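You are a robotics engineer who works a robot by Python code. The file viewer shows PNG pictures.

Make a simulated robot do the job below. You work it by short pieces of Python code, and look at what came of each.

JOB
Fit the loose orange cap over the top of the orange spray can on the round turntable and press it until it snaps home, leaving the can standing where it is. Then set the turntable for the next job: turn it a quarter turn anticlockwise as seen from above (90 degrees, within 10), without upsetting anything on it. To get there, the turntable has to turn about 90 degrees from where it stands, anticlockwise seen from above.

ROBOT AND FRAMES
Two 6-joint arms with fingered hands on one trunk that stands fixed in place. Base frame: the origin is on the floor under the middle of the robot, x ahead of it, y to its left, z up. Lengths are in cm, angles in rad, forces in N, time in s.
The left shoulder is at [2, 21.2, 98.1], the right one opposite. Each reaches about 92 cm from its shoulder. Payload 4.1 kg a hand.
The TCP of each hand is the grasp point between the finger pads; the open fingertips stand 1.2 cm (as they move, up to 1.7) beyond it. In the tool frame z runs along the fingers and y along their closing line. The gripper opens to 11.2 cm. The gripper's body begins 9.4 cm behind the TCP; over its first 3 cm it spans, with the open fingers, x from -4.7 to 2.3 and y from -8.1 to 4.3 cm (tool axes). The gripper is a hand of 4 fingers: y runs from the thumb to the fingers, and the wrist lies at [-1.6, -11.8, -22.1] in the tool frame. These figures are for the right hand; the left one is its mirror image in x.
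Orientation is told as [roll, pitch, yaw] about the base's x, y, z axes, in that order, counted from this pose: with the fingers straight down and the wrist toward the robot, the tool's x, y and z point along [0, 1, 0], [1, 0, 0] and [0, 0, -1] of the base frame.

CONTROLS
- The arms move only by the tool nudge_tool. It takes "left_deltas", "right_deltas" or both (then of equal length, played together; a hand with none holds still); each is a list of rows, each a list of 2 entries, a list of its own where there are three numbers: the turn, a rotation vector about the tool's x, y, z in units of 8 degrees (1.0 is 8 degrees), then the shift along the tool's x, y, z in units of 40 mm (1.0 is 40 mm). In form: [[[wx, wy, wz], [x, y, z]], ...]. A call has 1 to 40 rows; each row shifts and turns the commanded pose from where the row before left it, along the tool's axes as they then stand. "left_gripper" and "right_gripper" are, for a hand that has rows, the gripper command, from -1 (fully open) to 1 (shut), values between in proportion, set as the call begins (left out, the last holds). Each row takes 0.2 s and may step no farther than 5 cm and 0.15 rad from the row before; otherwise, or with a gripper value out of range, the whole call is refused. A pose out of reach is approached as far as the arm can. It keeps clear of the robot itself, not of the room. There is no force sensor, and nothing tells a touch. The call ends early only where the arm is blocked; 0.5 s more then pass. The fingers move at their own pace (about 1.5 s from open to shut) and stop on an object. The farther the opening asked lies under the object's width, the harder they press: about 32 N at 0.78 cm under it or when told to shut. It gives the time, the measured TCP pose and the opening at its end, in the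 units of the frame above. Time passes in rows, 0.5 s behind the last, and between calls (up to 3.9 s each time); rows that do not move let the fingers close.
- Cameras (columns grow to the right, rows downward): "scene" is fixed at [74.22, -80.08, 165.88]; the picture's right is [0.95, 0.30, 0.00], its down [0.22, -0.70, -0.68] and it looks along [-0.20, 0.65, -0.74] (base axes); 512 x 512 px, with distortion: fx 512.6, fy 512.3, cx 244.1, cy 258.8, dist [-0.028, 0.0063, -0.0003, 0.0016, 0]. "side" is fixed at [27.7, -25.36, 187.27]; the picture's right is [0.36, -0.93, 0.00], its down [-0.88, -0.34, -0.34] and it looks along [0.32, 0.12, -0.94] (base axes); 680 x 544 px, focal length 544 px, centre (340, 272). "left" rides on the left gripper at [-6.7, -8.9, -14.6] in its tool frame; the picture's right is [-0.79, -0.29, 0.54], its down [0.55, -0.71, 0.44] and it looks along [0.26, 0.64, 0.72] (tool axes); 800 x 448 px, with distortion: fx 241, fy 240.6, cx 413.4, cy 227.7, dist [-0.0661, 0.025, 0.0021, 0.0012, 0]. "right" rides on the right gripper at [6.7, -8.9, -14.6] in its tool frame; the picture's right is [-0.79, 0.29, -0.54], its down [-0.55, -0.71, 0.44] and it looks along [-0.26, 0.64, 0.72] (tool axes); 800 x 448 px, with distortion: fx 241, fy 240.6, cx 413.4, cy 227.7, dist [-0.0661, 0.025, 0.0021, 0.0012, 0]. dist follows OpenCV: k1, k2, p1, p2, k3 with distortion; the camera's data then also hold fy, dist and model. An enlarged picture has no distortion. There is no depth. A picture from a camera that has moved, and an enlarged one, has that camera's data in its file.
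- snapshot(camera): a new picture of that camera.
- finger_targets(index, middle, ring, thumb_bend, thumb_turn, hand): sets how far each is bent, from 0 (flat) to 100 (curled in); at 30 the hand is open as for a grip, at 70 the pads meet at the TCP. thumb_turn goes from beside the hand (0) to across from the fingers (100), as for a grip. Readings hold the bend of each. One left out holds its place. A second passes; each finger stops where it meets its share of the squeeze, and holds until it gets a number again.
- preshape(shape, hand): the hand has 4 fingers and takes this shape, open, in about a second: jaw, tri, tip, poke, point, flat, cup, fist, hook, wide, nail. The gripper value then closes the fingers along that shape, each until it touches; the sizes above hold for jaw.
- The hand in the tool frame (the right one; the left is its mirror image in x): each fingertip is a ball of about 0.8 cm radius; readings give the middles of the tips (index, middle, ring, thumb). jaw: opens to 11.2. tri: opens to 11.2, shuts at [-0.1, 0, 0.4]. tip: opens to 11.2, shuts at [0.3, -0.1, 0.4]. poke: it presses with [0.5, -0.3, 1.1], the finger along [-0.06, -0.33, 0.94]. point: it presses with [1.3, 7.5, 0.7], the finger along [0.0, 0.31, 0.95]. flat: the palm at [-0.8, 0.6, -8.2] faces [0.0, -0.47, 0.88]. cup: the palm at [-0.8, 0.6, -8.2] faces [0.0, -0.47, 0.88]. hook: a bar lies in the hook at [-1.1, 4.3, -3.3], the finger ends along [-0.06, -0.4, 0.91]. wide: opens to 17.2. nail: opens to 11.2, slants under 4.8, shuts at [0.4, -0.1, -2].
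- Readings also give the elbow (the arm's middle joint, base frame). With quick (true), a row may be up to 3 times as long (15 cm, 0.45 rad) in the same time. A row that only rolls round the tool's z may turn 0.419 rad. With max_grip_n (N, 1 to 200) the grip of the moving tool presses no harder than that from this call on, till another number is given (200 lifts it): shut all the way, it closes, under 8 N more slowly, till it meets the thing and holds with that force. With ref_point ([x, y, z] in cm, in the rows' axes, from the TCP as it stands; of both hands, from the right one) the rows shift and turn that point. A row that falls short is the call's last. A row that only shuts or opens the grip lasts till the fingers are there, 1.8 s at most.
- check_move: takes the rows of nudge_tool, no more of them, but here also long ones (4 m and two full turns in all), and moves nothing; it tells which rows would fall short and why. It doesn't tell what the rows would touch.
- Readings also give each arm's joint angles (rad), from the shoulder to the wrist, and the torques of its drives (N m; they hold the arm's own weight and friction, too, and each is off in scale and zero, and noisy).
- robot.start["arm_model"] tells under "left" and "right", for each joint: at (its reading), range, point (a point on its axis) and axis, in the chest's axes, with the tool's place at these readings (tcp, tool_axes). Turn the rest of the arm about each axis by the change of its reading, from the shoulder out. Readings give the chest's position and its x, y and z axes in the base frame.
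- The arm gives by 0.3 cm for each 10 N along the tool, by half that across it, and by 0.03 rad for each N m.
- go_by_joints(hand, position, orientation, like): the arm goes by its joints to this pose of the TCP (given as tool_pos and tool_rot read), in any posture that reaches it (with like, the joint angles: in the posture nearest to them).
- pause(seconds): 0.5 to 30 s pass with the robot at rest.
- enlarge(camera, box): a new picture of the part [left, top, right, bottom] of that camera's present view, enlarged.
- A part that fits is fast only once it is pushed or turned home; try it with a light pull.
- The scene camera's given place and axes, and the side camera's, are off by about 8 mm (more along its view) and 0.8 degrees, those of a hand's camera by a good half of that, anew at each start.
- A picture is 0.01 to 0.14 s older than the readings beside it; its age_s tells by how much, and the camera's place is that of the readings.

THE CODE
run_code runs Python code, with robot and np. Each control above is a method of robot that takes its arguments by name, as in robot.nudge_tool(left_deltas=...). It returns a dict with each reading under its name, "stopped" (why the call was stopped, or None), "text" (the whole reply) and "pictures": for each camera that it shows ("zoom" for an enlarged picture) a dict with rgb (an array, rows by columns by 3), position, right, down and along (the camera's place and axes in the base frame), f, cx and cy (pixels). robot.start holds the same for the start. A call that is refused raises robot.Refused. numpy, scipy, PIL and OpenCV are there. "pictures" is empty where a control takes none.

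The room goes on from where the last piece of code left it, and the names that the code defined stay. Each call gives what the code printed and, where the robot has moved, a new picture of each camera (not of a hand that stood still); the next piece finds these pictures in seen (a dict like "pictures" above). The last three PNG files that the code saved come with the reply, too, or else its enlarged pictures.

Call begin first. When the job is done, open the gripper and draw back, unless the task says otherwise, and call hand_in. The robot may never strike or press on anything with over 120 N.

Request:
begin()

```text
The code runs in /workdir/runs/start0.
clock: 0.0
left_tool_pos: [39.08, 3.31, 120.29]
left_tool_rot: [0.0, 0.0, -0.398]
left_width: 11.16
left_shape: jaw
left_bend: [30.0, 30.0, 30.0, 30.0, 97.0]
left_fingertips: [[-1.14, 6.27, 0.4], [1.14, 6.45, 0.31], [3.42, 6.43, 0.02], [-0.07, -6.43, 0.14]]
left_joint angles: [-0.916, 0.126, 0.0, 1.646, -0.56, 1.1, 0.604]
left_joint torques: [-3.11, -5.86, 1.34, -7.36, -1.3, -0.76, 0.15]
left_elbow: [7.09, 27.5, 134.66]
right_tool_pos: [35.57, -40.55, 119.85]
right_tool_rot: [0.0, 0.001, -0.396]
right_width: 11.16
right_shape: jaw
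right_bend: [30.0, 30.0, 30.0, 30.0, 97.0]
right_fingertips: [[1.18, 6.3, 0.39], [-1.1, 6.44, 0.41], [-3.39, 6.48, -0.01], [0.04, -6.34, 0.23]]
right_joint angles: [-0.209, -0.251, 0.0, 1.735, -0.702, 1.18, 0.609]
right_joint torques: [-1.27, -1.65, 0.07, -5.7, -1.45, -0.76, 0.11]
right_elbow: [-3.6, -34.87, 132.26]
chest position: [-0.05, 0.1, 98.0]
chest axes: [[1.0, 0.0, 0.0], [0.0, 1.0, 0.0], [0.0, 0.0, 1.0]]
at 0 s; pictures: scene, right, left, side
```

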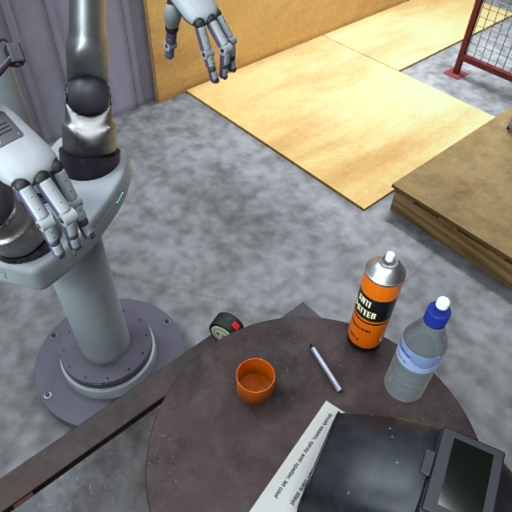

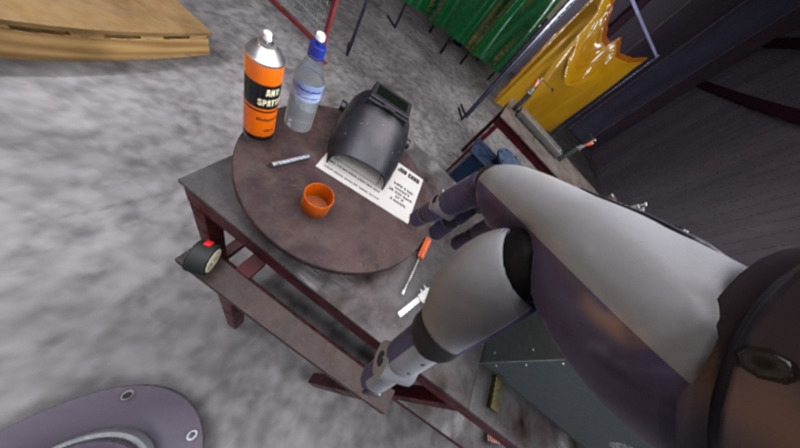

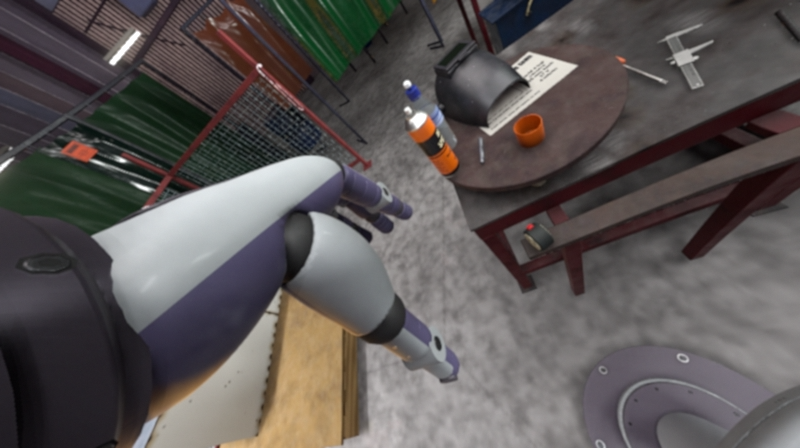

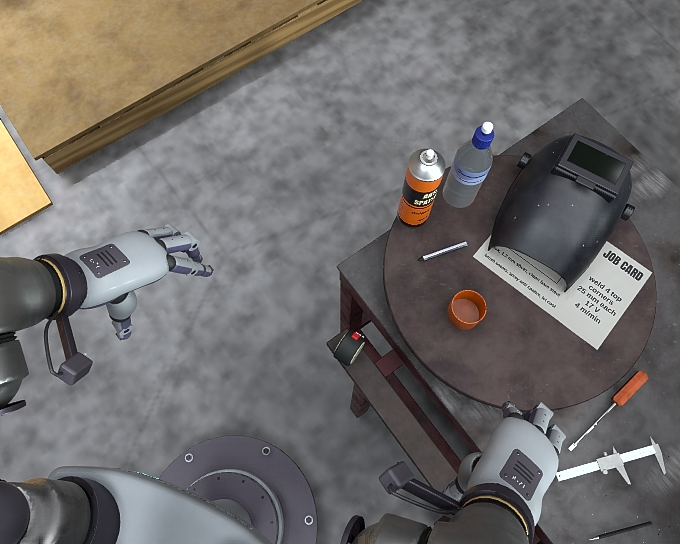

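```python
import pickle, json
from PIL import Image
print(robot.start.keys())
print(json.dumps(robot.start['arm_model'], default=lambda o: o.tolist())[:5000])
for k,v in robot.start['pictures'].items():
    print(k,{a:(b if a!='rgb' else b.shape) for a,b in v.items()})
z1=robot.enlarge(camera='scene',box=[205,330,305,430])
z2=robot.enlarge(camera='side',box=[420,265,515,355])
z3=robot.enlarge(camera='scene',box=[325,235,475,415])
for z in (z1,z2,z3):
    print({a:(b if a!='rgb' else b.shape) for a,b in z['pictures']['zoom'].items()})
```

```text
dict_keys(['stopped', 'text', 'clock', 'left_tool_pos', 'left_tool_rot', 'left_width', 'left_shape', 'left_bend', 'left_fingertips', 'left_joint angles', 'left_joint torques', 'left_elbow', 'right_tool_pos', 'right_tool_rot', 'right_width', 'right_shape', 'right_bend', 'right_fingertips', 'right_joint angles', 'right_joint torques', 'right_elbow', 'chest position', 'chest axes', 'pictures', 'arm_model'])
{"left": {"at": [-0.91647, 0.12636, 0.0, 1.64515, -0.56077, 1.09991, 0.60371], "range": [[-2.25147, 2.25147], [-1.46608, 2.05949], [0.0, 0.0], [0.03491, 2.56563], [-2.86234, 2.86234], [-2.00713, 2.00713], [-3.00197, 3.00197]], "point": [[2.0, 15.66, -15.14], [2.0, 21.19, 0.0], [2.86, 23.94, 10.79], [7.05, 27.51, 36.51], [12.85, 21.02, 40.77], [28.85, 9.42, 44.42], [32.73, 7.79, 38.83]], "axis": [[0.0, 0.3429, 0.9394], [0.7935, 0.5717, -0.2087], [0.0, 0.0, 0.0], [0.7935, 0.5717, -0.2087], [-0.5964, 0.7988, -0.0792], [0.7365, 0.5838, 0.3417], [-0.555, 0.2329, 0.7986]], "slides": [false, false, false, false, false, false, false], "tcp": [39.11, 3.32, 22.28], "tool_axes": [[0.3868, 0.9222, 0.0], [0.9222, -0.3868, 0.0001], [0.0001, -0.0001, -1.0]]}, "right": {"at": [-0.20874, -0.2508, 0.0, 1.73573, -0.7018, 1.17914, 0.60895], "range":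 [[-2.25147, 2.25147], [-1.46608, 2.05949], [0.0, 0.0], [0.03491, 2.56563], [-2.86234, 2.86234], [-2.00713, 2.00713], [-3.00197, 3.00197]], "point": [[2.0, -15.66, -15.14], [2.0, -21.19, 0.0], [-0.71, -25.44, 9.96], [-3.6, -34.98, 34.31], [4.86, -34.8, 39.05], [24.12, -37.5, 44.09], [28.0, -39.13, 38.5]], "axis": [[0.0, 0.3429, -0.9394], [-0.2072, 0.919, 0.3355], [0.0, 0.0, 0.0], [-0.2072, 0.919, 0.3355], [0.9747, 0.1645, 0.1514], [-0.104, 0.9331, -0.3442], [0.555, -0.2327, -0.7987]], "slides": [false, false, false, false, false, false, false], "tcp": [35.66, -40.55, 21.96], "tool_axes": [[0.3868, 0.9222, 0.0], [0.9222, -0.3868, 0.0], [0.0, 0.0001, -1.0]]}}
scene {'position': array([ 74.22, -80.08, 165.88]), 'right': array([0.9545, 0.2981, 0.    ]), 'down': array([ 0.2195, -0.7031, -0.6764]), 'along': array([-0.2016,  0.6456, -0.7365]), 'f': 512.6, 'cx': 244.1, 'cy': 258.8, 'fy': 512.3, 'dist': array([-0.028 ,  0.0063, -0.0003,  0.0016,  0.    ]), 'model': 'radial', 'age_s': 0.101, 'rgb': (512, 512, 3)}
right {'position': array([ 30.02, -30.91, 134.82]), 'right': array([-0.0435, -0.8419,  0.5378]), 'down': array([-0.8688, -0.2339, -0.4365]), 'along': array([ 0.4933, -0.4861, -0.7213]), 'f': 241.0, 'cx': 413.4, 'cy': 227.7, 'fy': 240.6, 'dist': array([-0.0661,  0.025 ,  0.0021,  0.0012,  0.    ]), 'model': 'radial', 'age_s': 0.129, 'rgb': (448, 800, 3)}
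left {'position': array([ 28.53,   0.74, 135.13]), 'right': array([-0.5712, -0.6189, -0.5392]), 'down': array([-0.4398,  0.7854, -0.4356]), 'along': array([ 0.6931, -0.0116, -0.7207]), 'f': 241.0, 'cx': 413.4, 'cy': 227.7, 'fy': 240.6, 'dist': array([-0.0661,  0.025 ,  0.0021,  0.0012,  0.    ]), 'model': 'radial', 'age_s': 0.114, 'rgb': (448, 800, 3)}
side {'position': array([ 27.7 , -25.36, 187.27]), 'right': array([ 0.3643, -0.9313,  0.    ]), 'down': array([-0.8761, -0.3427, -0.3392]), 'along': array([ 0.3159,  0.1236, -0.9407]), 'f': 544.3, 'cx': 340.0, 'cy': 272.0, 'age_s': 0.13, 'rgb': (544, 680, 3)}
{'position': array([ 74.22, -80.08, 165.88]), 'right': array([0.9545, 0.2981, 0.    ]), 'down': array([ 0.2195, -0.7031, -0.6764]), 'along': array([-0.2016,  0.6456, -0.7365]), 'f': 2606.3, 'cx': 201.0, 'cy': -362.5, 'age_s': 0.101, 'rgb': (512, 512, 3)}
{'position': array([ 27.7 , -25.36, 187.27]), 'right': array([ 0.3643, -0.9313,  0.    ]), 'down': array([-0.8761, -0.3427, -0.3392]), 'along': array([ 0.3159,  0.1236, -0.9407]), 'f': 3289.8, 'cx': -430.7, 'cy': 42.3, 'age_s': 0.13, 'rgb': (544, 680, 3)}
{'position': array([ 74.22, -80.08, 165.88]), 'right': array([0.9545, 0.2981, 0.    ]), 'down': array([ 0.2195, -0.7031, -0.6764]), 'along': array([-0.2016,  0.6456, -0.7365]), 'f': 1448.1, 'cx': -186.3, 'cy': 67.4, 'age_s': 0.101, 'rgb': (512, 512, 3)}
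at 0 s; pictures: 002_zoom.png, 003_zoom.png, 004_zoom.png
```

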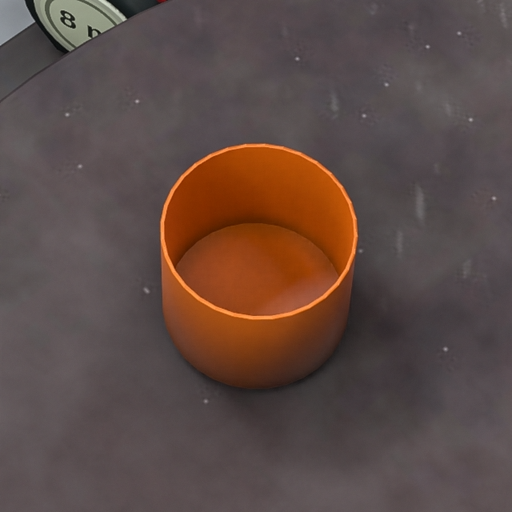

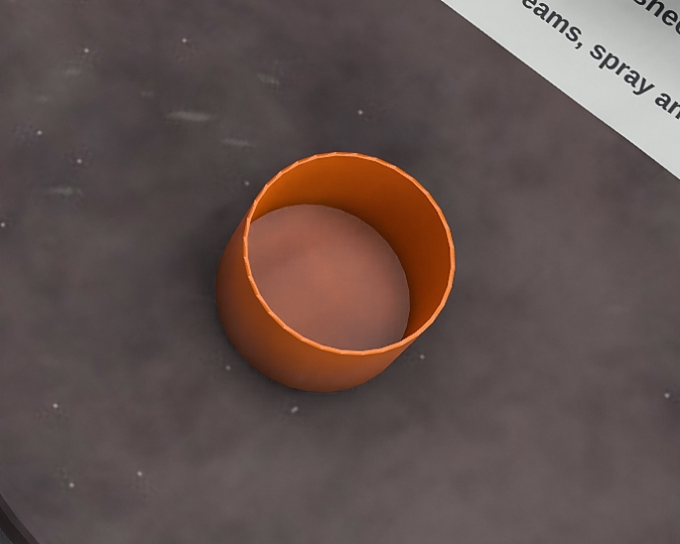

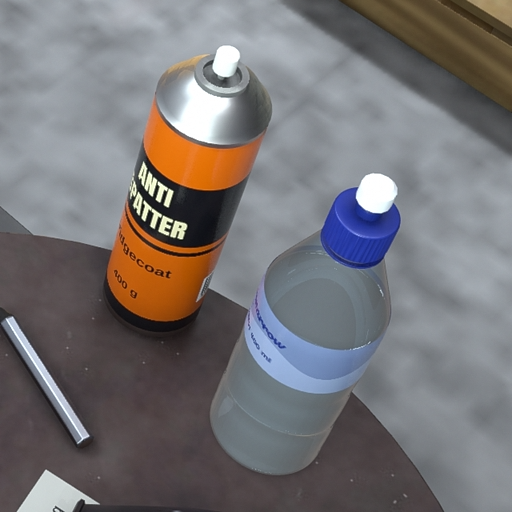

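```python
import cv2
from scipy.spatial.transform import Rotation as Rot
from scipy.optimize import least_squares
np.set_printoptions(precision=3,suppress=True,linewidth=150)
def camK(c):
    return np.array([[c['f'],0,c['cx']],[0,c.get('fy',c['f']),c['cy']],[0,0,1.]])
def camR(c):
    M=np.array([c['right'],c['down'],c['along']],float)
    U,S,V=np.linalg.svd(M); return U@V
def ray(c,uv):
    d=c.get('dist',None)
    p=cv2.undistortPoints(np.array([[uv]],float),camK(c),None if d is None else np.array(d,float))[0,0]
    v=camR(c).T@np.array([p[0],p[1],1.]); return np.array(c['position'],float),v/np.linalg.norm(v)
def proj(c,P):
    P=np.atleast_2d(np.array(P,float))
    Q=(P-np.array(c['position']))@camR(c).T
    d=c.get('dist',None)
    uv,_=cv2.projectPoints(Q,np.zeros(3),np.zeros(3),camK(c),np.zeros(5) if d is None else np.array(d,float))
    return uv[:,0,:]
def tri(obs):
    A=np.zeros((3,3));b=np.zeros(3);rs=[]
    for c,uv in obs:
        o,v=ray(c,uv);M=np.eye(3)-np.outer(v,v);A+=M;b+=M@o;rs.append((o,M))
    P=np.linalg.solve(A,b)
    return P,[round(float(np.linalg.norm(M@(P-o))),2) for o,M in rs]
def onz(c,uv,z):
    o,v=ray(c,uv);return o+v*(z-o[2])/v[2]
S=robot.start['pictures']
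Z1=z1['pictures']['zoom'];Z2=z2['pictures']['zoom'];Z3=z3['pictures']['zoom']
print('cap rim',tri([(Z1,(259,231)),(Z2,(349,253))]))
print('cap rim',tri([(Z1,(259,231)),(Z2,(349,253)),(S['right'],(319,195)),(S['left'],(528,124))]))
print('nozzle',tri([(Z3,(228,54)),(S['side'],(430,154))]))
print('nozzle',tri([(Z3,(228,54)),(S['side'],(430,154)),(S['right'],(268,32)),(S['left'],(407,109))]))
print('bottle top',tri([(Z3,(377,188)),(S['side'],(488,127)),(S['right'],(321,34)),(S['left'],(406,83))]))
print('card corner',tri([(S['scene'],(327,401)),(S['side'],(473,255)),(S['right'],(316,166)),(S['left'],(490,135))]))
print('card corner',tri([(S['scene'],(327,401)),(S['side'],(473,255))]))
z4=robot.enlarge(camera='side',box=[385,110,515,240])
z5=robot.enlarge(camera='side',box=[320,90,680,440])
z6=robot.enlarge(camera='right',box=[160,10,460,310])
```

```text
cap rim (array([ 63.001, -37.55 ,  88.987]), [0.05, 0.05])
cap rim (array([ 63.148, -37.418,  89.257]), [0.32, 0.2, 0.34, 0.61])
nozzle (array([ 79.724, -21.311, 107.639]), [0.04, 0.04])
nozzle (array([ 79.832, -21.148, 107.785]), [0.2, 0.28, 0.08, 0.51])
bottle top (array([ 88.093, -28.671, 108.301]), [0.32, 0.29, 0.09, 0.6])
card corner (array([ 75.681, -35.759,  84.109]), [0.32, 0.06, 0.36, 0.65])
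card corner (array([ 75.59 , -35.806,  83.913]), [0.16, 0.16])
at 0 s; pictures: 005_zoom.png, 006_zoom.png, 007_zoom.png
```

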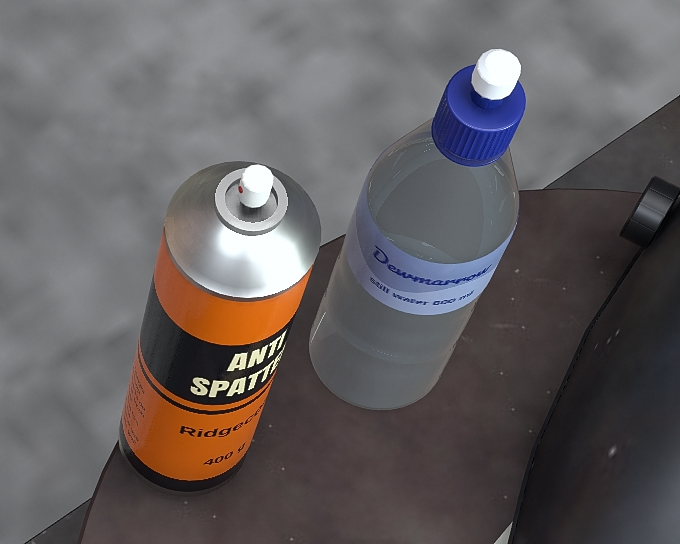

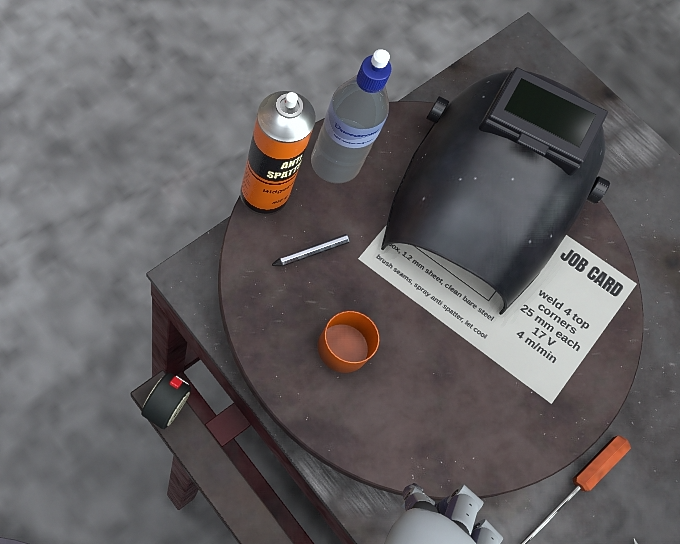

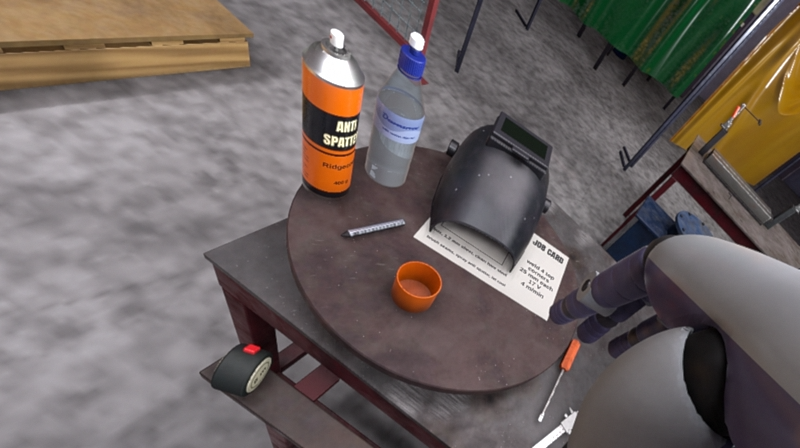

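```python
Z4=z4['pictures']['zoom'];Z5=z5['pictures']['zoom'];Z6=z6['pictures']['zoom']
def fitcirc(P):
    P=np.array(P)[:,:2];A=np.c_[2*P,np.ones(len(P))];s=np.linalg.lstsq(A,(P**2).sum(1),rcond=None)[0]
    r=np.sqrt(s[2]+s[0]**2+s[1]**2);return s[:2],r,np.linalg.norm(P-s[:2],axis=1)-r
zt=84.0
print('plate side',fitcirc([onz(Z5,p,zt) for p in [(221,270),(234,210),(238,348),(290,427),(400,491),(520,490),(600,441),(642,320),(410,101),(612,220)]]))
print('plate scene',fitcirc([onz(S['scene'],p,zt) for p in [(147,470),(160,405),(200,354),(250,327),(300,317),(340,322),(460,405),(478,440)]]))
print('cap rim',fitcirc([onz(Z1,p,89) for p in [(161,230),(259,143),(357,232),(259,319)]]))
print('cap rim',fitcirc([onz(Z2,p,89) for p in [(243,250),(345,152),(455,262),(355,355)]]))
print('can shoulder')
for z in (102,102.5,103,103.5):
    print(z,fitcirc([onz(Z4,p,z) for p in [(164,225),(180,270),(245,300),(300,282),(322,235)]])[:2],fitcirc([onz(Z3,p,z) for p in [(154,95),(170,127),(222,148),(260,136),(272,108)]])[:2])
def overlay(c,circs,name,scale=1):
    im=np.ascontiguousarray(c['rgb']).copy()
    if scale!=1: im=cv2.resize(im,None,fx=scale,fy=scale,interpolation=cv2.INTER_CUBIC)
    t=np.linspace(0,2*np.pi,60)
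    for cc in circs:
        x,y,z,r=cc[:4]
        P=np.c_[x+r*np.cos(t),y+r*np.sin(t),z+0*t]
        for u in proj(c,P): cv2.circle(im,(int(round((u[0]+.5)*scale-.5)),int(round((u[1]+.5)*scale-.5))),1,(0,255,0),-1)
    if name: Image.fromarray(im).save(name)
    return im
print('pen',onz(Z5,(273,264),84.4),onz(Z5,(349,238),84.4))
print('card',[onz(Z5,p,84) for p in [(358,258),(552,403),(636,285)]])
print('helmet',tri([(Z5,(517,68)),(Z6,(501,113))]),tri([(Z5,(607,111)),(Z6,(552,147))]),tri([(Z5,(503,309)),(Z6,(511,273))]))
print('table corner',tri([(S['scene'],(303,303)),(Z5,(147,274)),(Z6,(205,254))]))
print('screwdriver',tri([(Z5,(624,441)),(Z6,(577,340))]))
print('tape',tri([(S['scene'],(236,324)),(Z5,(177,382)),(Z6,(252,349))]))
```

```text
plate side (array([ 75.501, -45.543]), np.float64(27.073122486905348), array([ 0.133,  0.173, -0.341, -0.248,  0.033,  0.22 ,  0.309, -0.165,  0.201, -0.327]))
plate scene (array([ 75.476, -45.715]), np.float64(27.102540727347517), array([-0.162,  0.216,  0.058, -0.2  ,  0.131, -0.09 ,  0.039,  0.004]))
cap rim (array([ 62.939, -37.512]), np.float64(3.261107783878993), array([-0.014,  0.014, -0.014,  0.015]))
cap rim (array([ 63.059, -37.509]), np.float64(3.278148049223047), array([ 0.003, -0.003,  0.003, -0.003]))
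can shoulder
102 (array([ 80.978, -21.226]), np.float64(3.3819953755368783)) (array([ 79.89 , -19.801]), np.float64(3.3968424981251957))
102.5 (array([ 80.665, -21.25 ]), np.float64(3.36216427798942)) (array([ 79.846, -20.273]), np.float64(3.370254814202148))
103 (array([ 80.353, -21.274]), np.float64(3.3423331804436773)) (array([ 79.802, -20.745]), np.float64(3.3436671302810095))
103.5 (array([ 80.041, -21.299]), np.float64(3.3225020828960807)) (array([ 79.757, -21.217]), np.float64(3.3170794463572926))
pen [ 70.45  -25.637  84.4  ] [ 77.583 -33.793  84.4  ]
card [array([ 75.477, -35.751,  84.   ]), array([ 65.711, -63.576,  84.   ]), array([ 84.991, -70.395,  84.   ])]
helmet (array([ 99.423, -44.955,  99.197]), [0.16, 0.16]) (array([ 97.114, -56.257,  99.603]), [0.1, 0.1]) (array([ 76.349, -55.772,  82.057]), [0.12, 0.12])
table corner (array([66.06 , -9.741, 75.785]), [0.17, 0.13, 0.06])
screwdriver (array([ 66.455, -75.218,  78.267]), [0.21, 0.21])
tape (array([ 53.333, -19.008,  74.747]), [0.02, 0.1, 0.08])
at 0 s; pictures: none, as the robot has not moved
```

```python
R0=np.array([[0,1,0],[1,0,0],[0,0,-1.]]).T
def rpy2R(r): return Rot.from_euler('xyz',r).as_matrix()@R0
def R2rpy(R): return Rot.from_matrix(R@R0.T).as_euler('xyz')
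AM=robot.start['arm_model'];CH=np.array([0,0,98.0])
def fk(h,q,pts=False):
    m=AM[h];R=np.eye(3);t=np.zeros(3);P=[]
    for i in range(7):
        a=np.array(m['axis'][i],float);p=np.array(m['point'][i],float)
        P.append(R@p+t+CH)
        if np.linalg.norm(a)<.5: continue
        Ri=Rot.from_rotvec(a/np.linalg.norm(a)*(q[i]-m['at'][i])).as_matrix()
        t=t+R@(p-Ri@p);R=R@Ri
    T=np.array(m['tool_axes'],float).T;U,_,V=np.linalg.svd(T);T=U@V
    out=(R@np.array(m['tcp'])+t+CH,R@T)
    return out+(np.array(P),) if pts else out
IDX=[0,1,3,4,5,6]
def ik(h,p,R,q0):
    rg=np.array(AM[h]['range'])[IDX]
    def f(x):
        q=np.zeros(7);q[IDX]=x;pp,RR=fk(h,q)
        return np.r_[pp-p,30*Rot.from_matrix(RR@R.T).as_rotvec()]
    s=least_squares(f,np.clip(np.array(q0)[IDX],rg[:,0]+1e-3,rg[:,1]-1e-3),bounds=(rg[:,0],rg[:,1]),max_nfev=60)
    q=np.zeros(7);q[IDX]=s.x;return q,np.linalg.norm(s.fun)
rng=np.random.default_rng(0)
def ikall(h,p,R,n=14):
    rg=np.array(AM[h]['range']);out=[]
    for i in range(n):
        q,e=ik(h,p,R,rng.uniform(rg[:,0],rg[:,1]+1e-9))
        if e<.05 and not any(np.abs(q-o).max()<.05 for o in out): out.append(q)
    return out
def sideR(az,a,up):
    # tool z: azimuth az (deg), pitched down by a; up=+1: tool x up (index on top), -1: x down
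    az,a=np.radians(az),np.radians(a)
    z=np.array([np.cos(az)*np.cos(a),np.sin(az)*np.cos(a),-np.sin(a)])
    x=up*np.array([np.cos(az)*np.sin(a),np.sin(az)*np.sin(a),np.cos(a)])
    return np.array([x,np.cross(z,x),z]).T
cap=np.array([63.0,-37.5,87]);can=np.array([79.8,-21.25,106.5])
for nm,P,a in (('pick',cap,20),('place',can,-20)):
  for up in (1,-1):
    for az in (-60,-30,0,30):
        for q in ikall('right',P,sideR(az,a,up),8):
            pts=fk('right',q,True)[2]
            print(nm,up,az,q,'elbow',pts[3].round(0),'wrist',pts[5].round(0))
```

```text
pick 1 -60 [-0.115  1.224  0.     1.28  -1.401  1.782 -2.364] elbow [ 38. -20. 108.] wrist [ 63. -13.  93.]
pick 1 -30 [-0.086  0.99   0.     1.489  1.324 -1.446  0.59 ] elbow [ 35. -24. 115.] wrist [ 50. -17.  93.]
pick 1 0 [ 0.033  0.812  0.     1.933  0.742 -1.219  0.819] elbow [ 31. -30. 119.] wrist [ 42. -26.  93.]
pick 1 0 [ 0.29   0.791  0.     2.192 -2.703  1.376 -2.125] elbow [ 30. -37. 117.] wrist [ 42. -26.  93.]
pick 1 30 [ 0.29   0.7    0.     2.095 -0.06  -1.017  1.022] elbow [ 28. -37. 120.] wrist [ 39. -38.  93.]
pick 1 30 [ 0.586  0.709  0.     1.984  2.717  0.945 -1.956] elbow [ 24. -44. 117.] wrist [ 39. -38.  93.]
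pick -1 -60 [-0.009  0.745  0.     1.945  0.524 -1.032 -1.906] elbow [ 30. -30. 121.] wrist [ 43. -26.  96.]
pick -1 -30 [ 0.261  0.629  0.     2.144 -0.372 -0.912 -1.581] elbow [ 26. -37. 122.] wrist [ 40. -38.  96.]
pick -1 -30 [0.512 0.649 0.    1.889 2.344 0.78  1.864] elbow [ 24. -42. 120.] wrist [ 40. -38.  96.]
pick -1 0 [ 0.573  0.672  0.     1.928 -1.468 -0.94  -1.045] elbow [ 24. -44. 118.] wrist [ 43. -49.  96.]
pick -1 0 [0.56  0.714 0.    1.454 1.366 0.953 2.63 ] elbow [ 25. -44. 117.] wrist [ 43. -49.  96.]
pick -1 30 [ 0.678  0.942  0.     1.211 -2.197 -1.425 -0.545] elbow [ 27. -47. 109.] wrist [ 51. -58.  96.]
pick -1 30 [0.558 0.991 0.    0.761 0.961 1.568 2.988] elbow [ 30. -44. 108.] wrist [ 51. -58.  96.]
place 1 0 [-0.265  1.156  0.     1.014  0.735 -1.334  0.805] elbow [ 36. -16. 112.] wrist [60. -9. 97.]
place 1 0 [-0.096  1.127  0.     1.332 -2.567  1.487 -2.059] elbow [ 37. -22. 111.] wrist [60. -9. 97.]
place 1 30 [-0.111  0.972  0.     1.41   0.165 -1.132  1.303] elbow [ 35. -24. 116.] wrist [ 56. -21.  97.]
place -1 -60 [-0.308  1.096  0.     1.076  0.581 -1.123 -2.649] elbow [ 35. -16. 115.] wrist [ 59.  -9. 100.]
place -1 -60 [-0.118  1.076  0.     1.312 -2.777  1.249  0.737] elbow [ 36. -22. 113.] wrist [ 59.  -9. 100.]
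place -1 -30 [0.086 0.903 0.    1.408 2.76  0.994 1.286] elbow [ 33. -31. 116.] wrist [ 55. -21. 100.]
place -1 -30 [-0.139  0.894  0.     1.528 -0.11  -1.063 -2.066] elbow [ 33. -24. 119.] wrist [ 55. -21. 100.]
place -1 0 [0.215 0.939 0.    1.017 1.893 1.012 2.161] elbow [ 33. -34. 114.] wrist [ 58. -33. 100.]
place -1 0 [ 0.119  0.898  0.     1.471 -0.967 -1.126 -1.444] elbow [ 33. -32. 116.] wrist [ 58. -33. 100.]
at 0 s; pictures: none, as the robot has not moved
```

```python
last=dict(robot.start)
CMD={h:(np.array(last[h+'_tool_pos'],float),rpy2R(last[h+'_tool_rot'])) for h in ('left','right')}
def pose(h='right'): return np.array(last[h+'_tool_pos'],float),rpy2R(last[h+'_tool_rot'])
def rep(r,h='right',full=False):
    global last
    last=r
    p,R=pose(h);cp,cR=CMD[h]
    print(h,'t',r['clock'],'stop',r['stopped'],'pos',p,'err',p-cp,'rot err deg',np.degrees(Rot.from_matrix(R@cR.T).as_rotvec()).round(2),'w',r[h+'_width'],'q',r[h+'_joint angles'])
    if full: print('  bend',r[h+'_bend'],'tips',r[h+'_fingertips'],'tau',r[h+'_joint torques'])
def rows_for(start,way,step=2.0,astep=0.1):
    p0,Ra=start;rows=[];P=[]
    for p1,Rb in way:
        p1=np.array(p1,float);rv=Rot.from_matrix(Ra.T@Rb).as_rotvec()
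        n=max(1,int(np.ceil(max(np.linalg.norm(p1-p0)/step,np.linalg.norm(rv)/astep)-1e-6)))
        for i in range(n):
            Ri=Ra@Rot.from_rotvec(rv*i/n).as_matrix()
            rows.append([(np.degrees(rv/n)/8).tolist(),(Ri.T@(p1-p0)/n/4).tolist()])
            P.append((p0+(p1-p0)*(i+1)/n,Ra@Rot.from_rotvec(rv*(i+1)/n).as_matrix()))
        p0,Ra=p1,Rb
    return rows,P
def move(way,h='right',step=2.0,astep=0.1,full=False,**kw):
    rows,P=rows_for(CMD[h],way,step,astep)
    for i in range(0,len(rows),40):
        r=robot.nudge_tool(**{h+'_deltas':rows[i:i+40]},**kw)
        CMD[h]=P[min(i+40,len(rows))-1]
        rep(r,h,full)
        if r['stopped']: print(r['text']);break
    return r
def check(way,h='right',start=None):
    rows,P=rows_for(start or CMD[h],way,5,.15)
    print(robot.check_move(**{h+'_deltas':rows[:40]})['text'][:600])
def gbj(p,R,like,h='right'):
    r=robot.go_by_joints(hand=h,position=list(map(float,p)),orientation=R2rpy(R).tolist(),like=list(map(float,like)))
    CMD[h]=(np.array(p,float),R);rep(r,h);return r
Rpick=sideR(-25,10,-1)
ppre=np.array([58,-35,106.])
qpre,e=ik('right',ppre,Rpick,[0.261,0.629,0,2.144,-0.372,-0.912,-1.581]);print(qpre,e)
qpk,e=ik('right',[63,-37.5,86.8],Rpick,qpre);print(qpk,e,fk('right',qpk,True)[2])
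q0=np.array(last['right_joint angles'])
for s in np.linspace(0,1,8):
    p,R,P=fk('right',q0+(qpre-q0)*s,True);print(p.round(0),'cam',(p+R@[6.7,-8.9,-14.6]).round(0),'wr',P[5].round(0))
print('table edge',[onz(S['side'],u,76) for u in [(338,265),(470,440),(530,520),(583,98)]])
```

```text
[ 0.131  0.177  0.     2.29  -0.428 -0.73  -1.546] 2.4842775310468667e-14
[ 0.345  0.701  0.     2.177 -0.545 -1.138 -1.676] 2.5790836250328563e-14 [[  2.    -15.66   82.86 ]
 [  1.998 -21.19   98.   ]
 [  8.774 -26.405 105.176]
 [ 27.202 -38.654 119.412]
 [ 32.705 -37.856 111.465]
 [ 38.513 -39.128  92.274]
 [ 45.28  -37.637  91.3  ]]
[ 36. -41. 120.] cam [ 30. -31. 135.] wr [ 24. -38. 142.]
[ 41. -39. 117.] cam [ 31. -30. 130.] wr [ 27. -37. 138.]
[ 45. -37. 114.] cam [ 33. -30. 125.] wr [ 30. -36. 134.]
[ 50. -36. 111.] cam [ 34. -30. 120.] wr [ 32. -36. 130.]
[ 53. -34. 109.] cam [ 36. -31. 115.] wr [ 34. -36. 125.]
[ 56. -34. 107.] cam [ 38. -33. 110.] wr [ 34. -36. 120.]
[ 57. -34. 106.] cam [ 39. -35. 105.] wr [ 34. -36. 116.]
[ 58. -35. 106.] cam [ 40. -36. 102.] wr [ 34. -37. 111.]
table edge [array([66.419, -9.744, 76.   ]), array([ 41.803, -47.139,  76.   ]), array([ 32.159, -61.694,  76.   ]), array([129.118, -49.777,  76.   ])]
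at 0 s; pictures: none, as the robot has not moved
```

```python
r=gbj(ppre,Rpick,qpre)
r=robot.preshape(shape='tri',hand='right');rep(r,full=True)
print(r['text'])
```

```text
right t 3.0 stop None pos [ 58.   -34.93 106.01] err [0.   0.07 0.01] rot err deg [-0.05  0.17 -0.08] w 11.19 q [0.129, 0.178, 0.0, 2.29, -0.426, -0.728, -1.548]
right t 3.9 stop None pos [ 57.99 -34.93 106.01] err [-0.01  0.07  0.01] rot err deg [-0.08  0.24 -0.03] w 11.2 q [0.129, 0.178, 0.0, 2.29, -0.426, -0.726, -1.546]
  bend [30.0, 30.0, 90.0, 30.0, 97.0] tips [[1.18, 6.3, 0.39], [-1.1, 6.44, 0.41], [-2.73, -1.87, -3.75], [0.04, -6.34, 0.23]] tau [-3.16, -8.08, -0.13, -4.97, -0.71, -1.29, 0.12]
clock: 3.9
left_tool_pos: [39.08, 3.31, 120.29]
left_tool_rot: [0.0, 0.0, -0.398]
left_width: 11.16
left_shape: jaw
left_bend: [30.0, 30.0, 30.0, 30.0, 97.0]
left_fingertips: [[-1.14, 6.27, 0.4], [1.14, 6.45, 0.31], [3.42, 6.43, 0.02], [-0.07, -6.43, 0.14]]
left_joint angles: [-0.916, 0.126, 0.0, 1.646, -0.56, 1.1, 0.604]
left_joint torques: [-3.11, -5.96, 1.28, -7.39, -1.33, -0.77, 0.16]
left_elbow: [7.09, 27.5, 134.66]
right_tool_pos: [57.99, -34.93, 106.01]
right_tool_rot: [-1.393, 0.003, 1.134]
right_width: 11.2
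right_shape: tri
right_bend: [30.0, 30.0, 90.0, 30.0, 97.0]
right_fingertips: [[1.18, 6.3, 0.39], [-1.1, 6.44, 0.41], [-2.73, -1.87, -3.75], [0.04, -6.34, 0.23]]
right_joint angles: [0.129, 0.178, 0.0, 2.29, -0.426, -0.726, -1.546]
right_joint torques: [-3.16, -8.08, -0.13, -4.97, -0.71, -1.29, 0.12]
right_elbow: [12.27, -34.87, 131.5]
chest position: [-0.05, 0.1, 98.0]
chest axes: [[1.0, 0.0, 0.0], [0.0, 1.0, 0.0], [0.0, 0.0, 1.0]]
at 4 s; pictures: scene, right, side
```

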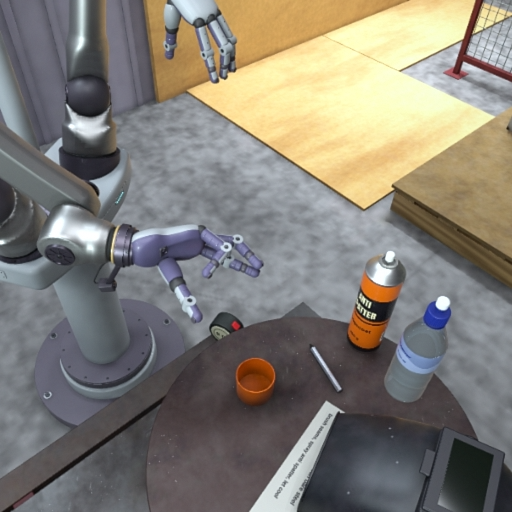

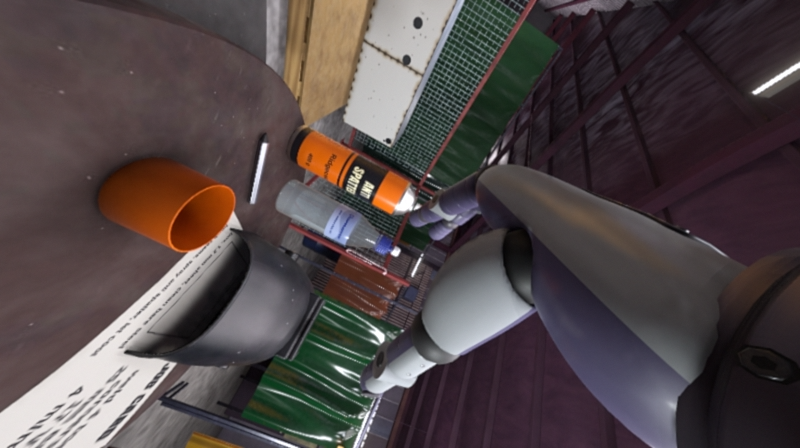

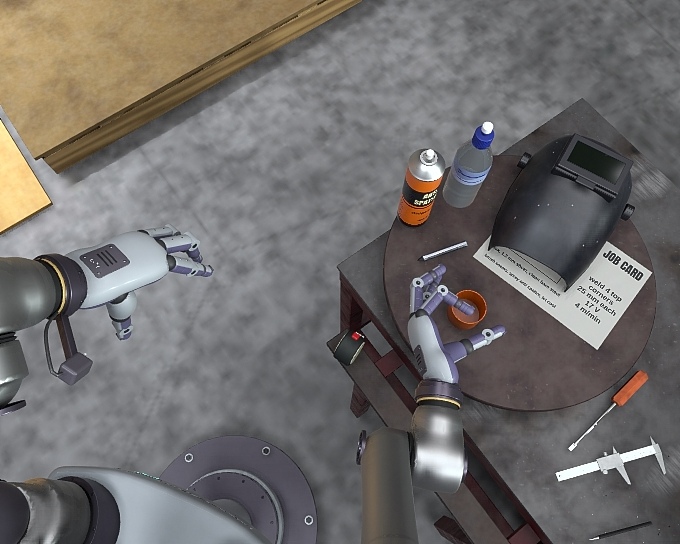

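```python
r=robot.preshape(shape='jaw',hand='right');rep(r,full=True)
def tips(h='right'):
    p,R=pose(h);return np.array(last[h+'_fingertips'])@R.T+p
def zoomat(cam,P,half):
    c=S[cam] if cam in('scene','side') else robot.snapshot(camera=cam)['pictures'][cam]
    u=proj(c,P)[0];H,W=c['rgb'].shape[:2];hx=half*W/H
    x0=min(max(0,u[0]-hx),W-2*hx);y0=min(max(0,u[1]-half),H-2*half)
    return robot.enlarge(camera=cam,box=[int(x0),int(y0),int(x0+2*hx),int(y0+2*half)])['pictures']['zoom']
def drawballs(c,Ps,r,name):
    im=np.ascontiguousarray(c['rgb']).copy()
    for P in Ps:
        u=proj(c,P)[0];d=(np.array(P)-c['position'])@c['along']
        cv2.circle(im,(int(u[0]),int(u[1])),int(c['f']*r/d),(0,255,0),1)
    Image.fromarray(im).save(name)
a=zoomat('scene',pose()[0],60);b=zoomat('side',pose()[0],60)
drawballs(a,tips(),.8,'a.png');drawballs(b,tips(),.8,'b.png')
c=zoomat('right',pose()[0],120);drawballs(c,tips(),.8,'c.png')
```

```text
right t 4.8 stop None pos [ 58.   -34.93 106.  ] err [0.   0.07 0.  ] rot err deg [-0.08  0.24 -0.03] w 11.2 q [0.129, 0.178, 0.0, 2.29, -0.426, -0.726, -1.546]
  bend [30.0, 30.0, 37.0, 30.0, 97.0] tips [[1.18, 6.3, 0.39], [-1.1, 6.44, 0.41], [-3.29, 5.35, 0.16], [0.04, -6.34, 0.23]] tau [-2.79, -7.76, -0.19, -5.08, -0.78, -1.37, 0.16]
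at 5 s; pictures: scene, side, a.png, b.png, c.png
```

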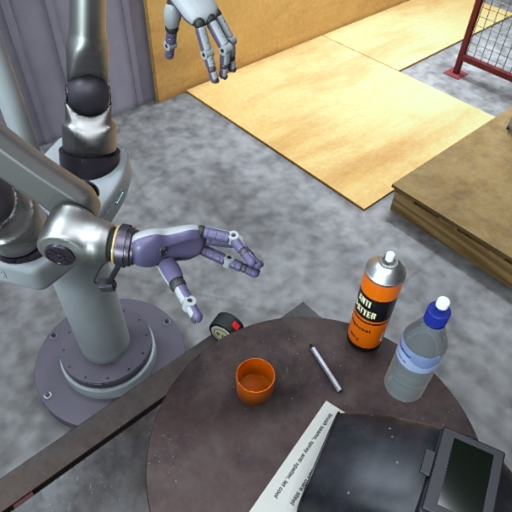

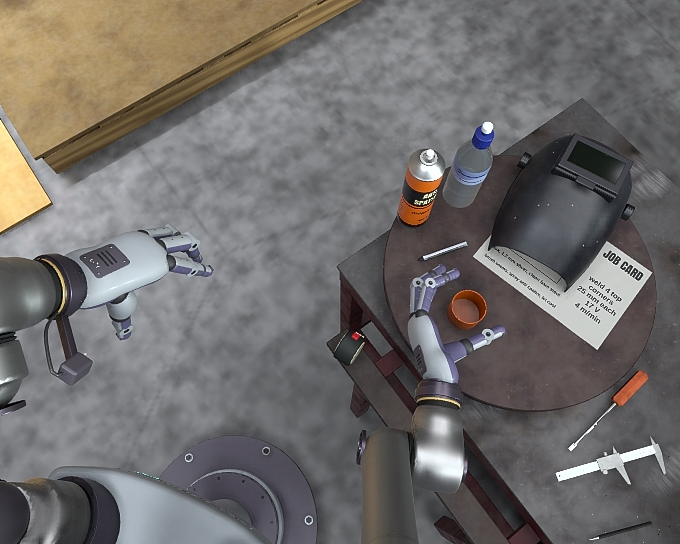

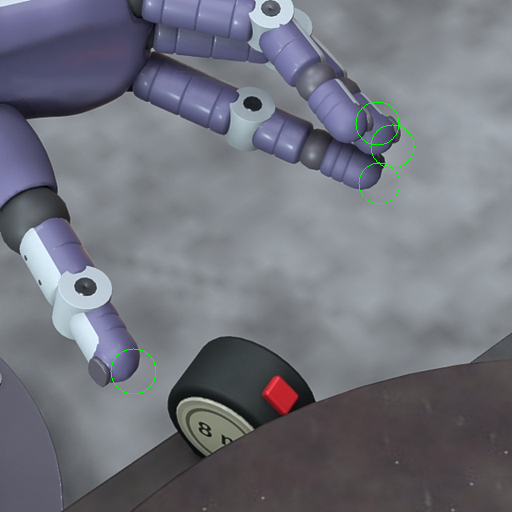

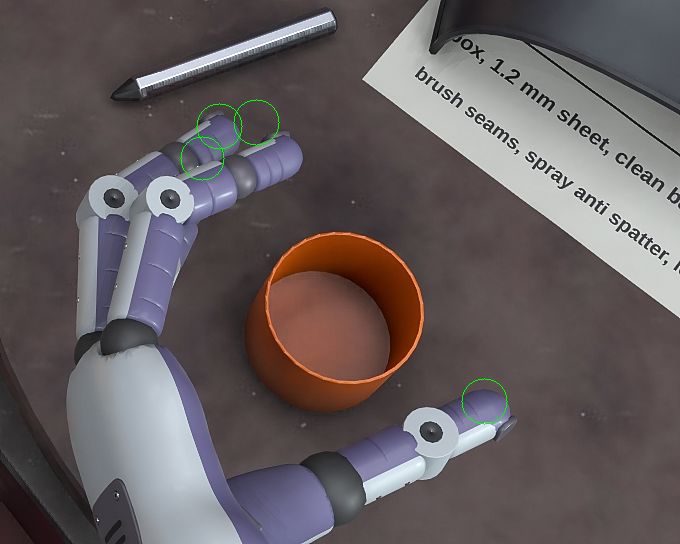

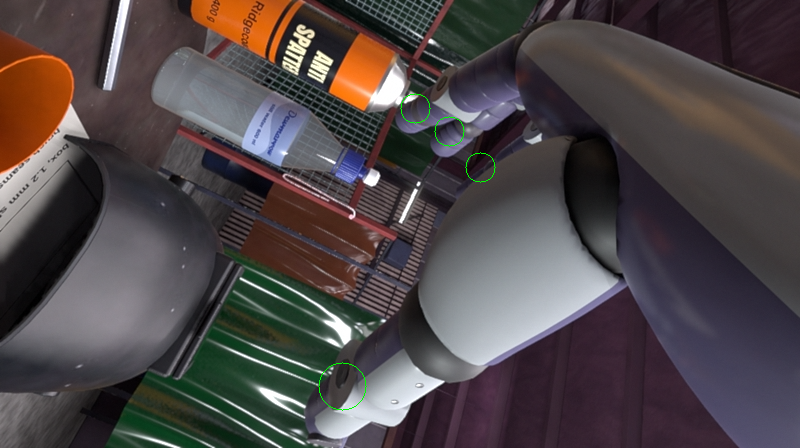

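```python
r=move([([58.5,-35.4,96],Rpick)],full=True)
a=zoomat('scene',[60,-36.5,92],60);b=zoomat('side',[60,-36.5,92],60)
drawballs(a,tips(),.8,'a.png');drawballs(b,tips(),.8,'b.png')
T1=tips();A1,B1=a,b
print(proj(a,T1),proj(b,T1))
```

```text
right t 6.5 stop None pos [ 58.49 -35.46  95.98] err [-0.01 -0.06 -0.02] rot err deg [-0.08  0.24 -0.03] w 11.2 q [0.246, 0.414, 0.0, 2.36, -0.461, -1.028, -1.649]
  bend [30.0, 30.0, 30.0, 30.0, 97.0] tips [[1.18, 6.3, 0.39], [-1.1, 6.44, 0.41], [-3.42, 6.45, -0.05], [0.04, -6.34, 0.23]] tau [-3.56, -10.07, 0.01, -3.48, -0.73, -1.23, 0.22]
[[339.863  93.969]
 [351.676  63.908]
 [352.752  26.113]
 [115.74  281.537]] [[203.761 165.377]
 [217.718 137.794]
 [226.93  118.372]
 [454.977 386.498]]
at 7 s; pictures: scene, right, side, a.png, b.png
```

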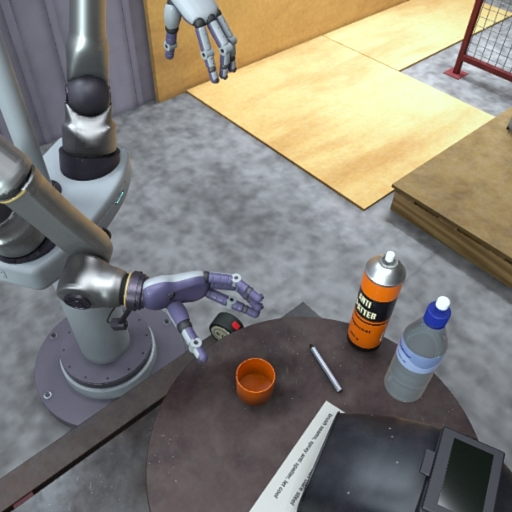

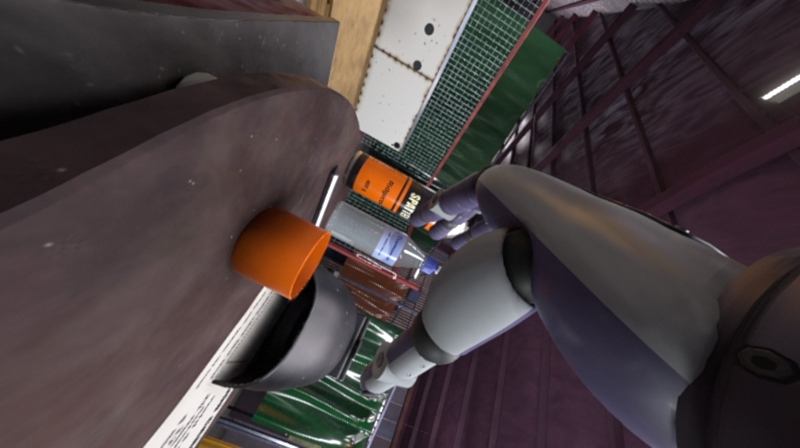

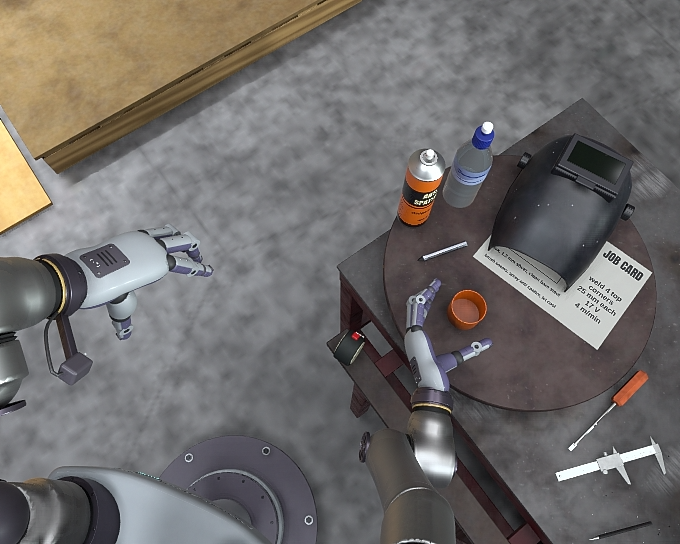

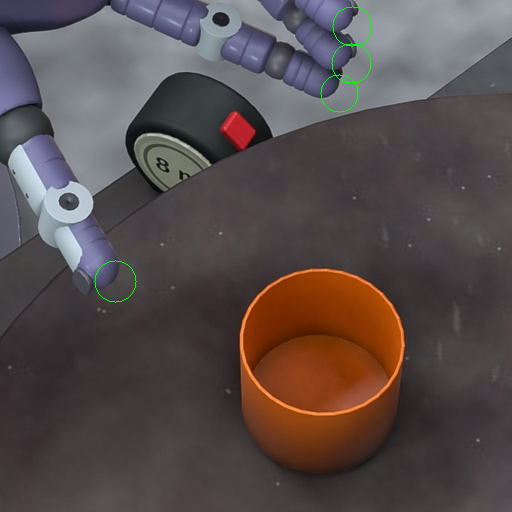

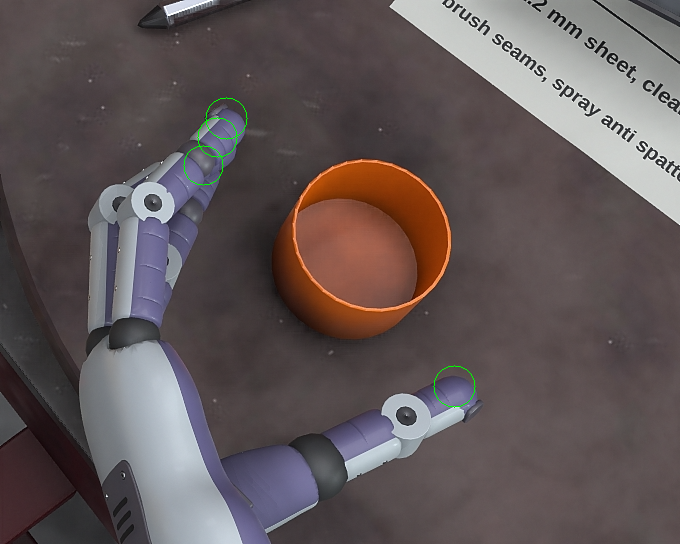

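```python
OFF={'scene':(-16.5/A1['f'],-12/A1['f']),'side':(0.5/B1['f'],8/B1['f'])}
def cor(c,cam):
    c=dict(c);c['cx']=c['cx']+OFF[cam][0]*c['f'];c['cy']=c['cy']+OFF[cam][1]*c['f'];return c
def circpts(C,n,r,N=360):
    n=np.array(n,float);n/=np.linalg.norm(n);u=np.cross(n,[1,0,0.]);u/=np.linalg.norm(u);v=np.cross(n,u)
    t=np.linspace(0,2*np.pi,N,endpoint=False);return np.array(C)+r*(np.outer(np.cos(t),u)+np.outer(np.sin(t),v))
def curve_res(c,pts,C,n,r):
    U=proj(c,circpts(C,n,r,240));V=np.roll(U,-1,0)-U;out=[]
    sc=((np.array(C)-c['position'])@c['along'])/c['f']
    for p in np.array(pts,float):
        t=np.clip(((p-U)*V).sum(1)/(V*V).sum(1),0,1);D=p-U-t[:,None]*V;i=np.argmin((D*D).sum(1))
        out.append((D[i,0]*V[i,1]-D[i,1]*V[i,0])/np.linalg.norm(V[i])*sc)
    return out
def fit_hcirc(obs,x0):
    s=least_squares(lambda x:np.concatenate([curve_res(c,p,x[:3],[0,0,1],x[3]) for c,p in obs]),x0);return s.x,np.abs(s.fun).max()
print('cap rim',fit_hcirc([(cor(Z1,'scene'),[(161,230),(259,143),(357,232),(259,319)]),(cor(Z2,'side'),[(243,250),(345,152),(455,262),(355,355)])],[63,-37.5,89,3.3]))
print('cap floor inside',fit_hcirc([(cor(Z1,'scene'),[(177,262),(210,234),(256,223),(300,233),(337,272)]),(cor(Z2,'side'),[(252,222),(305,204),(365,221),(400,260),(409,305)])],[63,-37.5,84,3.1]))
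print('can shoulder',fit_hcirc([(cor(Z4,'side'),[(164,225),(180,270),(245,300),(300,282),(322,235)]),(cor(Z3,'scene'),[(154,95),(170,127),(222,148),(260,136),(272,108)])],[80,-21,103.5,3.3]))
print('nozzle',tri([(cor(Z3,'scene'),(228,54)),(cor(Z4,'side'),(258,178))]))
print('card corner',tri([(cor(S['scene'],'scene'),(327,401)),(cor(Z5,'side'),(358,258))]))
print('plate',fit_hcirc([(cor(Z5,'side'),[(221,270),(234,210),(238,348),(290,427),(400,491),(520,490),(600,441),(642,320),(410,101),(612,220)]),(cor(S['scene'],'scene'),[(147,470),(160,405),(200,354),(250,327),(300,317),(340,322),(460,405),(478,440)])],[75,-45,84,27]))
c=robot.snapshot(camera='right')['pictures']['right']
print('cap rim with hand cam', tri([(cor(Z1,'scene'),(259,231)),(cor(Z2,'side'),(349,253)),(c,(311,264))]))
z=robot.enlarge(camera='right',box=[0,0,400,224])
```

```text
cap rim (array([ 63.621, -37.469,  88.344,   3.287]), np.float64(0.02866548029382594))
cap floor inside (array([ 63.639, -37.469,  83.272,   3.125]), np.float64(0.041799602160139636))
can shoulder (array([ 80.504, -21.197, 103.087,   3.309]), np.float64(0.09662392666392539))
nozzle (array([ 80.505, -21.191, 107.203]), [0.07, 0.07])
card corner (array([ 76.264, -35.736,  83.017]), [0.04, 0.04])
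plate (array([ 76.285, -45.673,  82.985,  27.372]), np.float64(0.33654912874553466))
cap rim with hand cam (array([ 63.626, -37.72 ,  88.314]), [0.17, 0.23, 0.38])
at 7 s; pictures: 022_zoom.png
```

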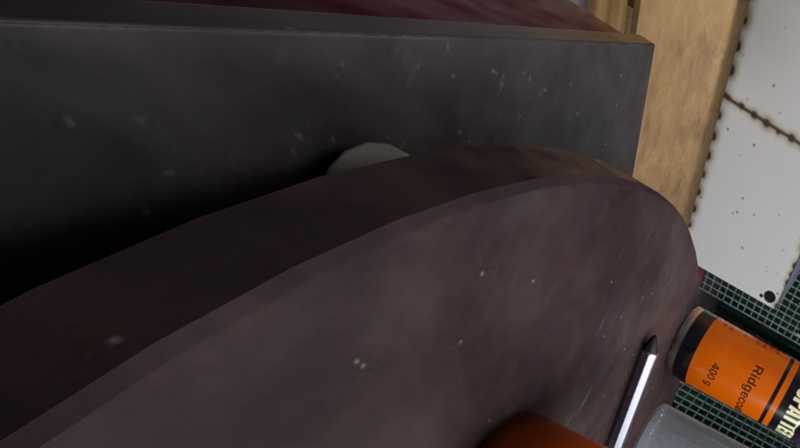

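```python
capC=np.array([63.62,-37.5,86.0])
pg=capC-Rpick[:,2]*0.45;pg[2]=86.1
check([([pg[0],pg[1],94],Rpick),(pg,Rpick)])
r=move([([pg[0],pg[1],94],Rpick),([pg[0],pg[1],88],Rpick)],step=1.5,max_grip_n=12)
a=cor(zoomat('scene',capC,60),'scene');b=cor(zoomat('side',capC,60),'side')
drawballs(a,tips(),.8,'a.png');drawballs(b,tips(),.8,'b.png')
```

```text
every row is in reach
right fingertips at the last pose, as now bent (base frame): [[66.0, -31.7, 84.9], [66.4, -31.8, 87.1], [66.5, -31.8, 89.5], [60.7, -43.2, 86.1]]
right t 8.5 stop None pos [ 63.35 -37.26  87.9 ] err [ 0.132  0.053 -0.1  ] rot err deg [-0.05  0.17 -0.08] w 11.2 q [0.328, 0.677, 0.0, 2.175, -0.532, -1.11, -1.665]
at 9 s; pictures: scene, right, side, a.png, b.png
```

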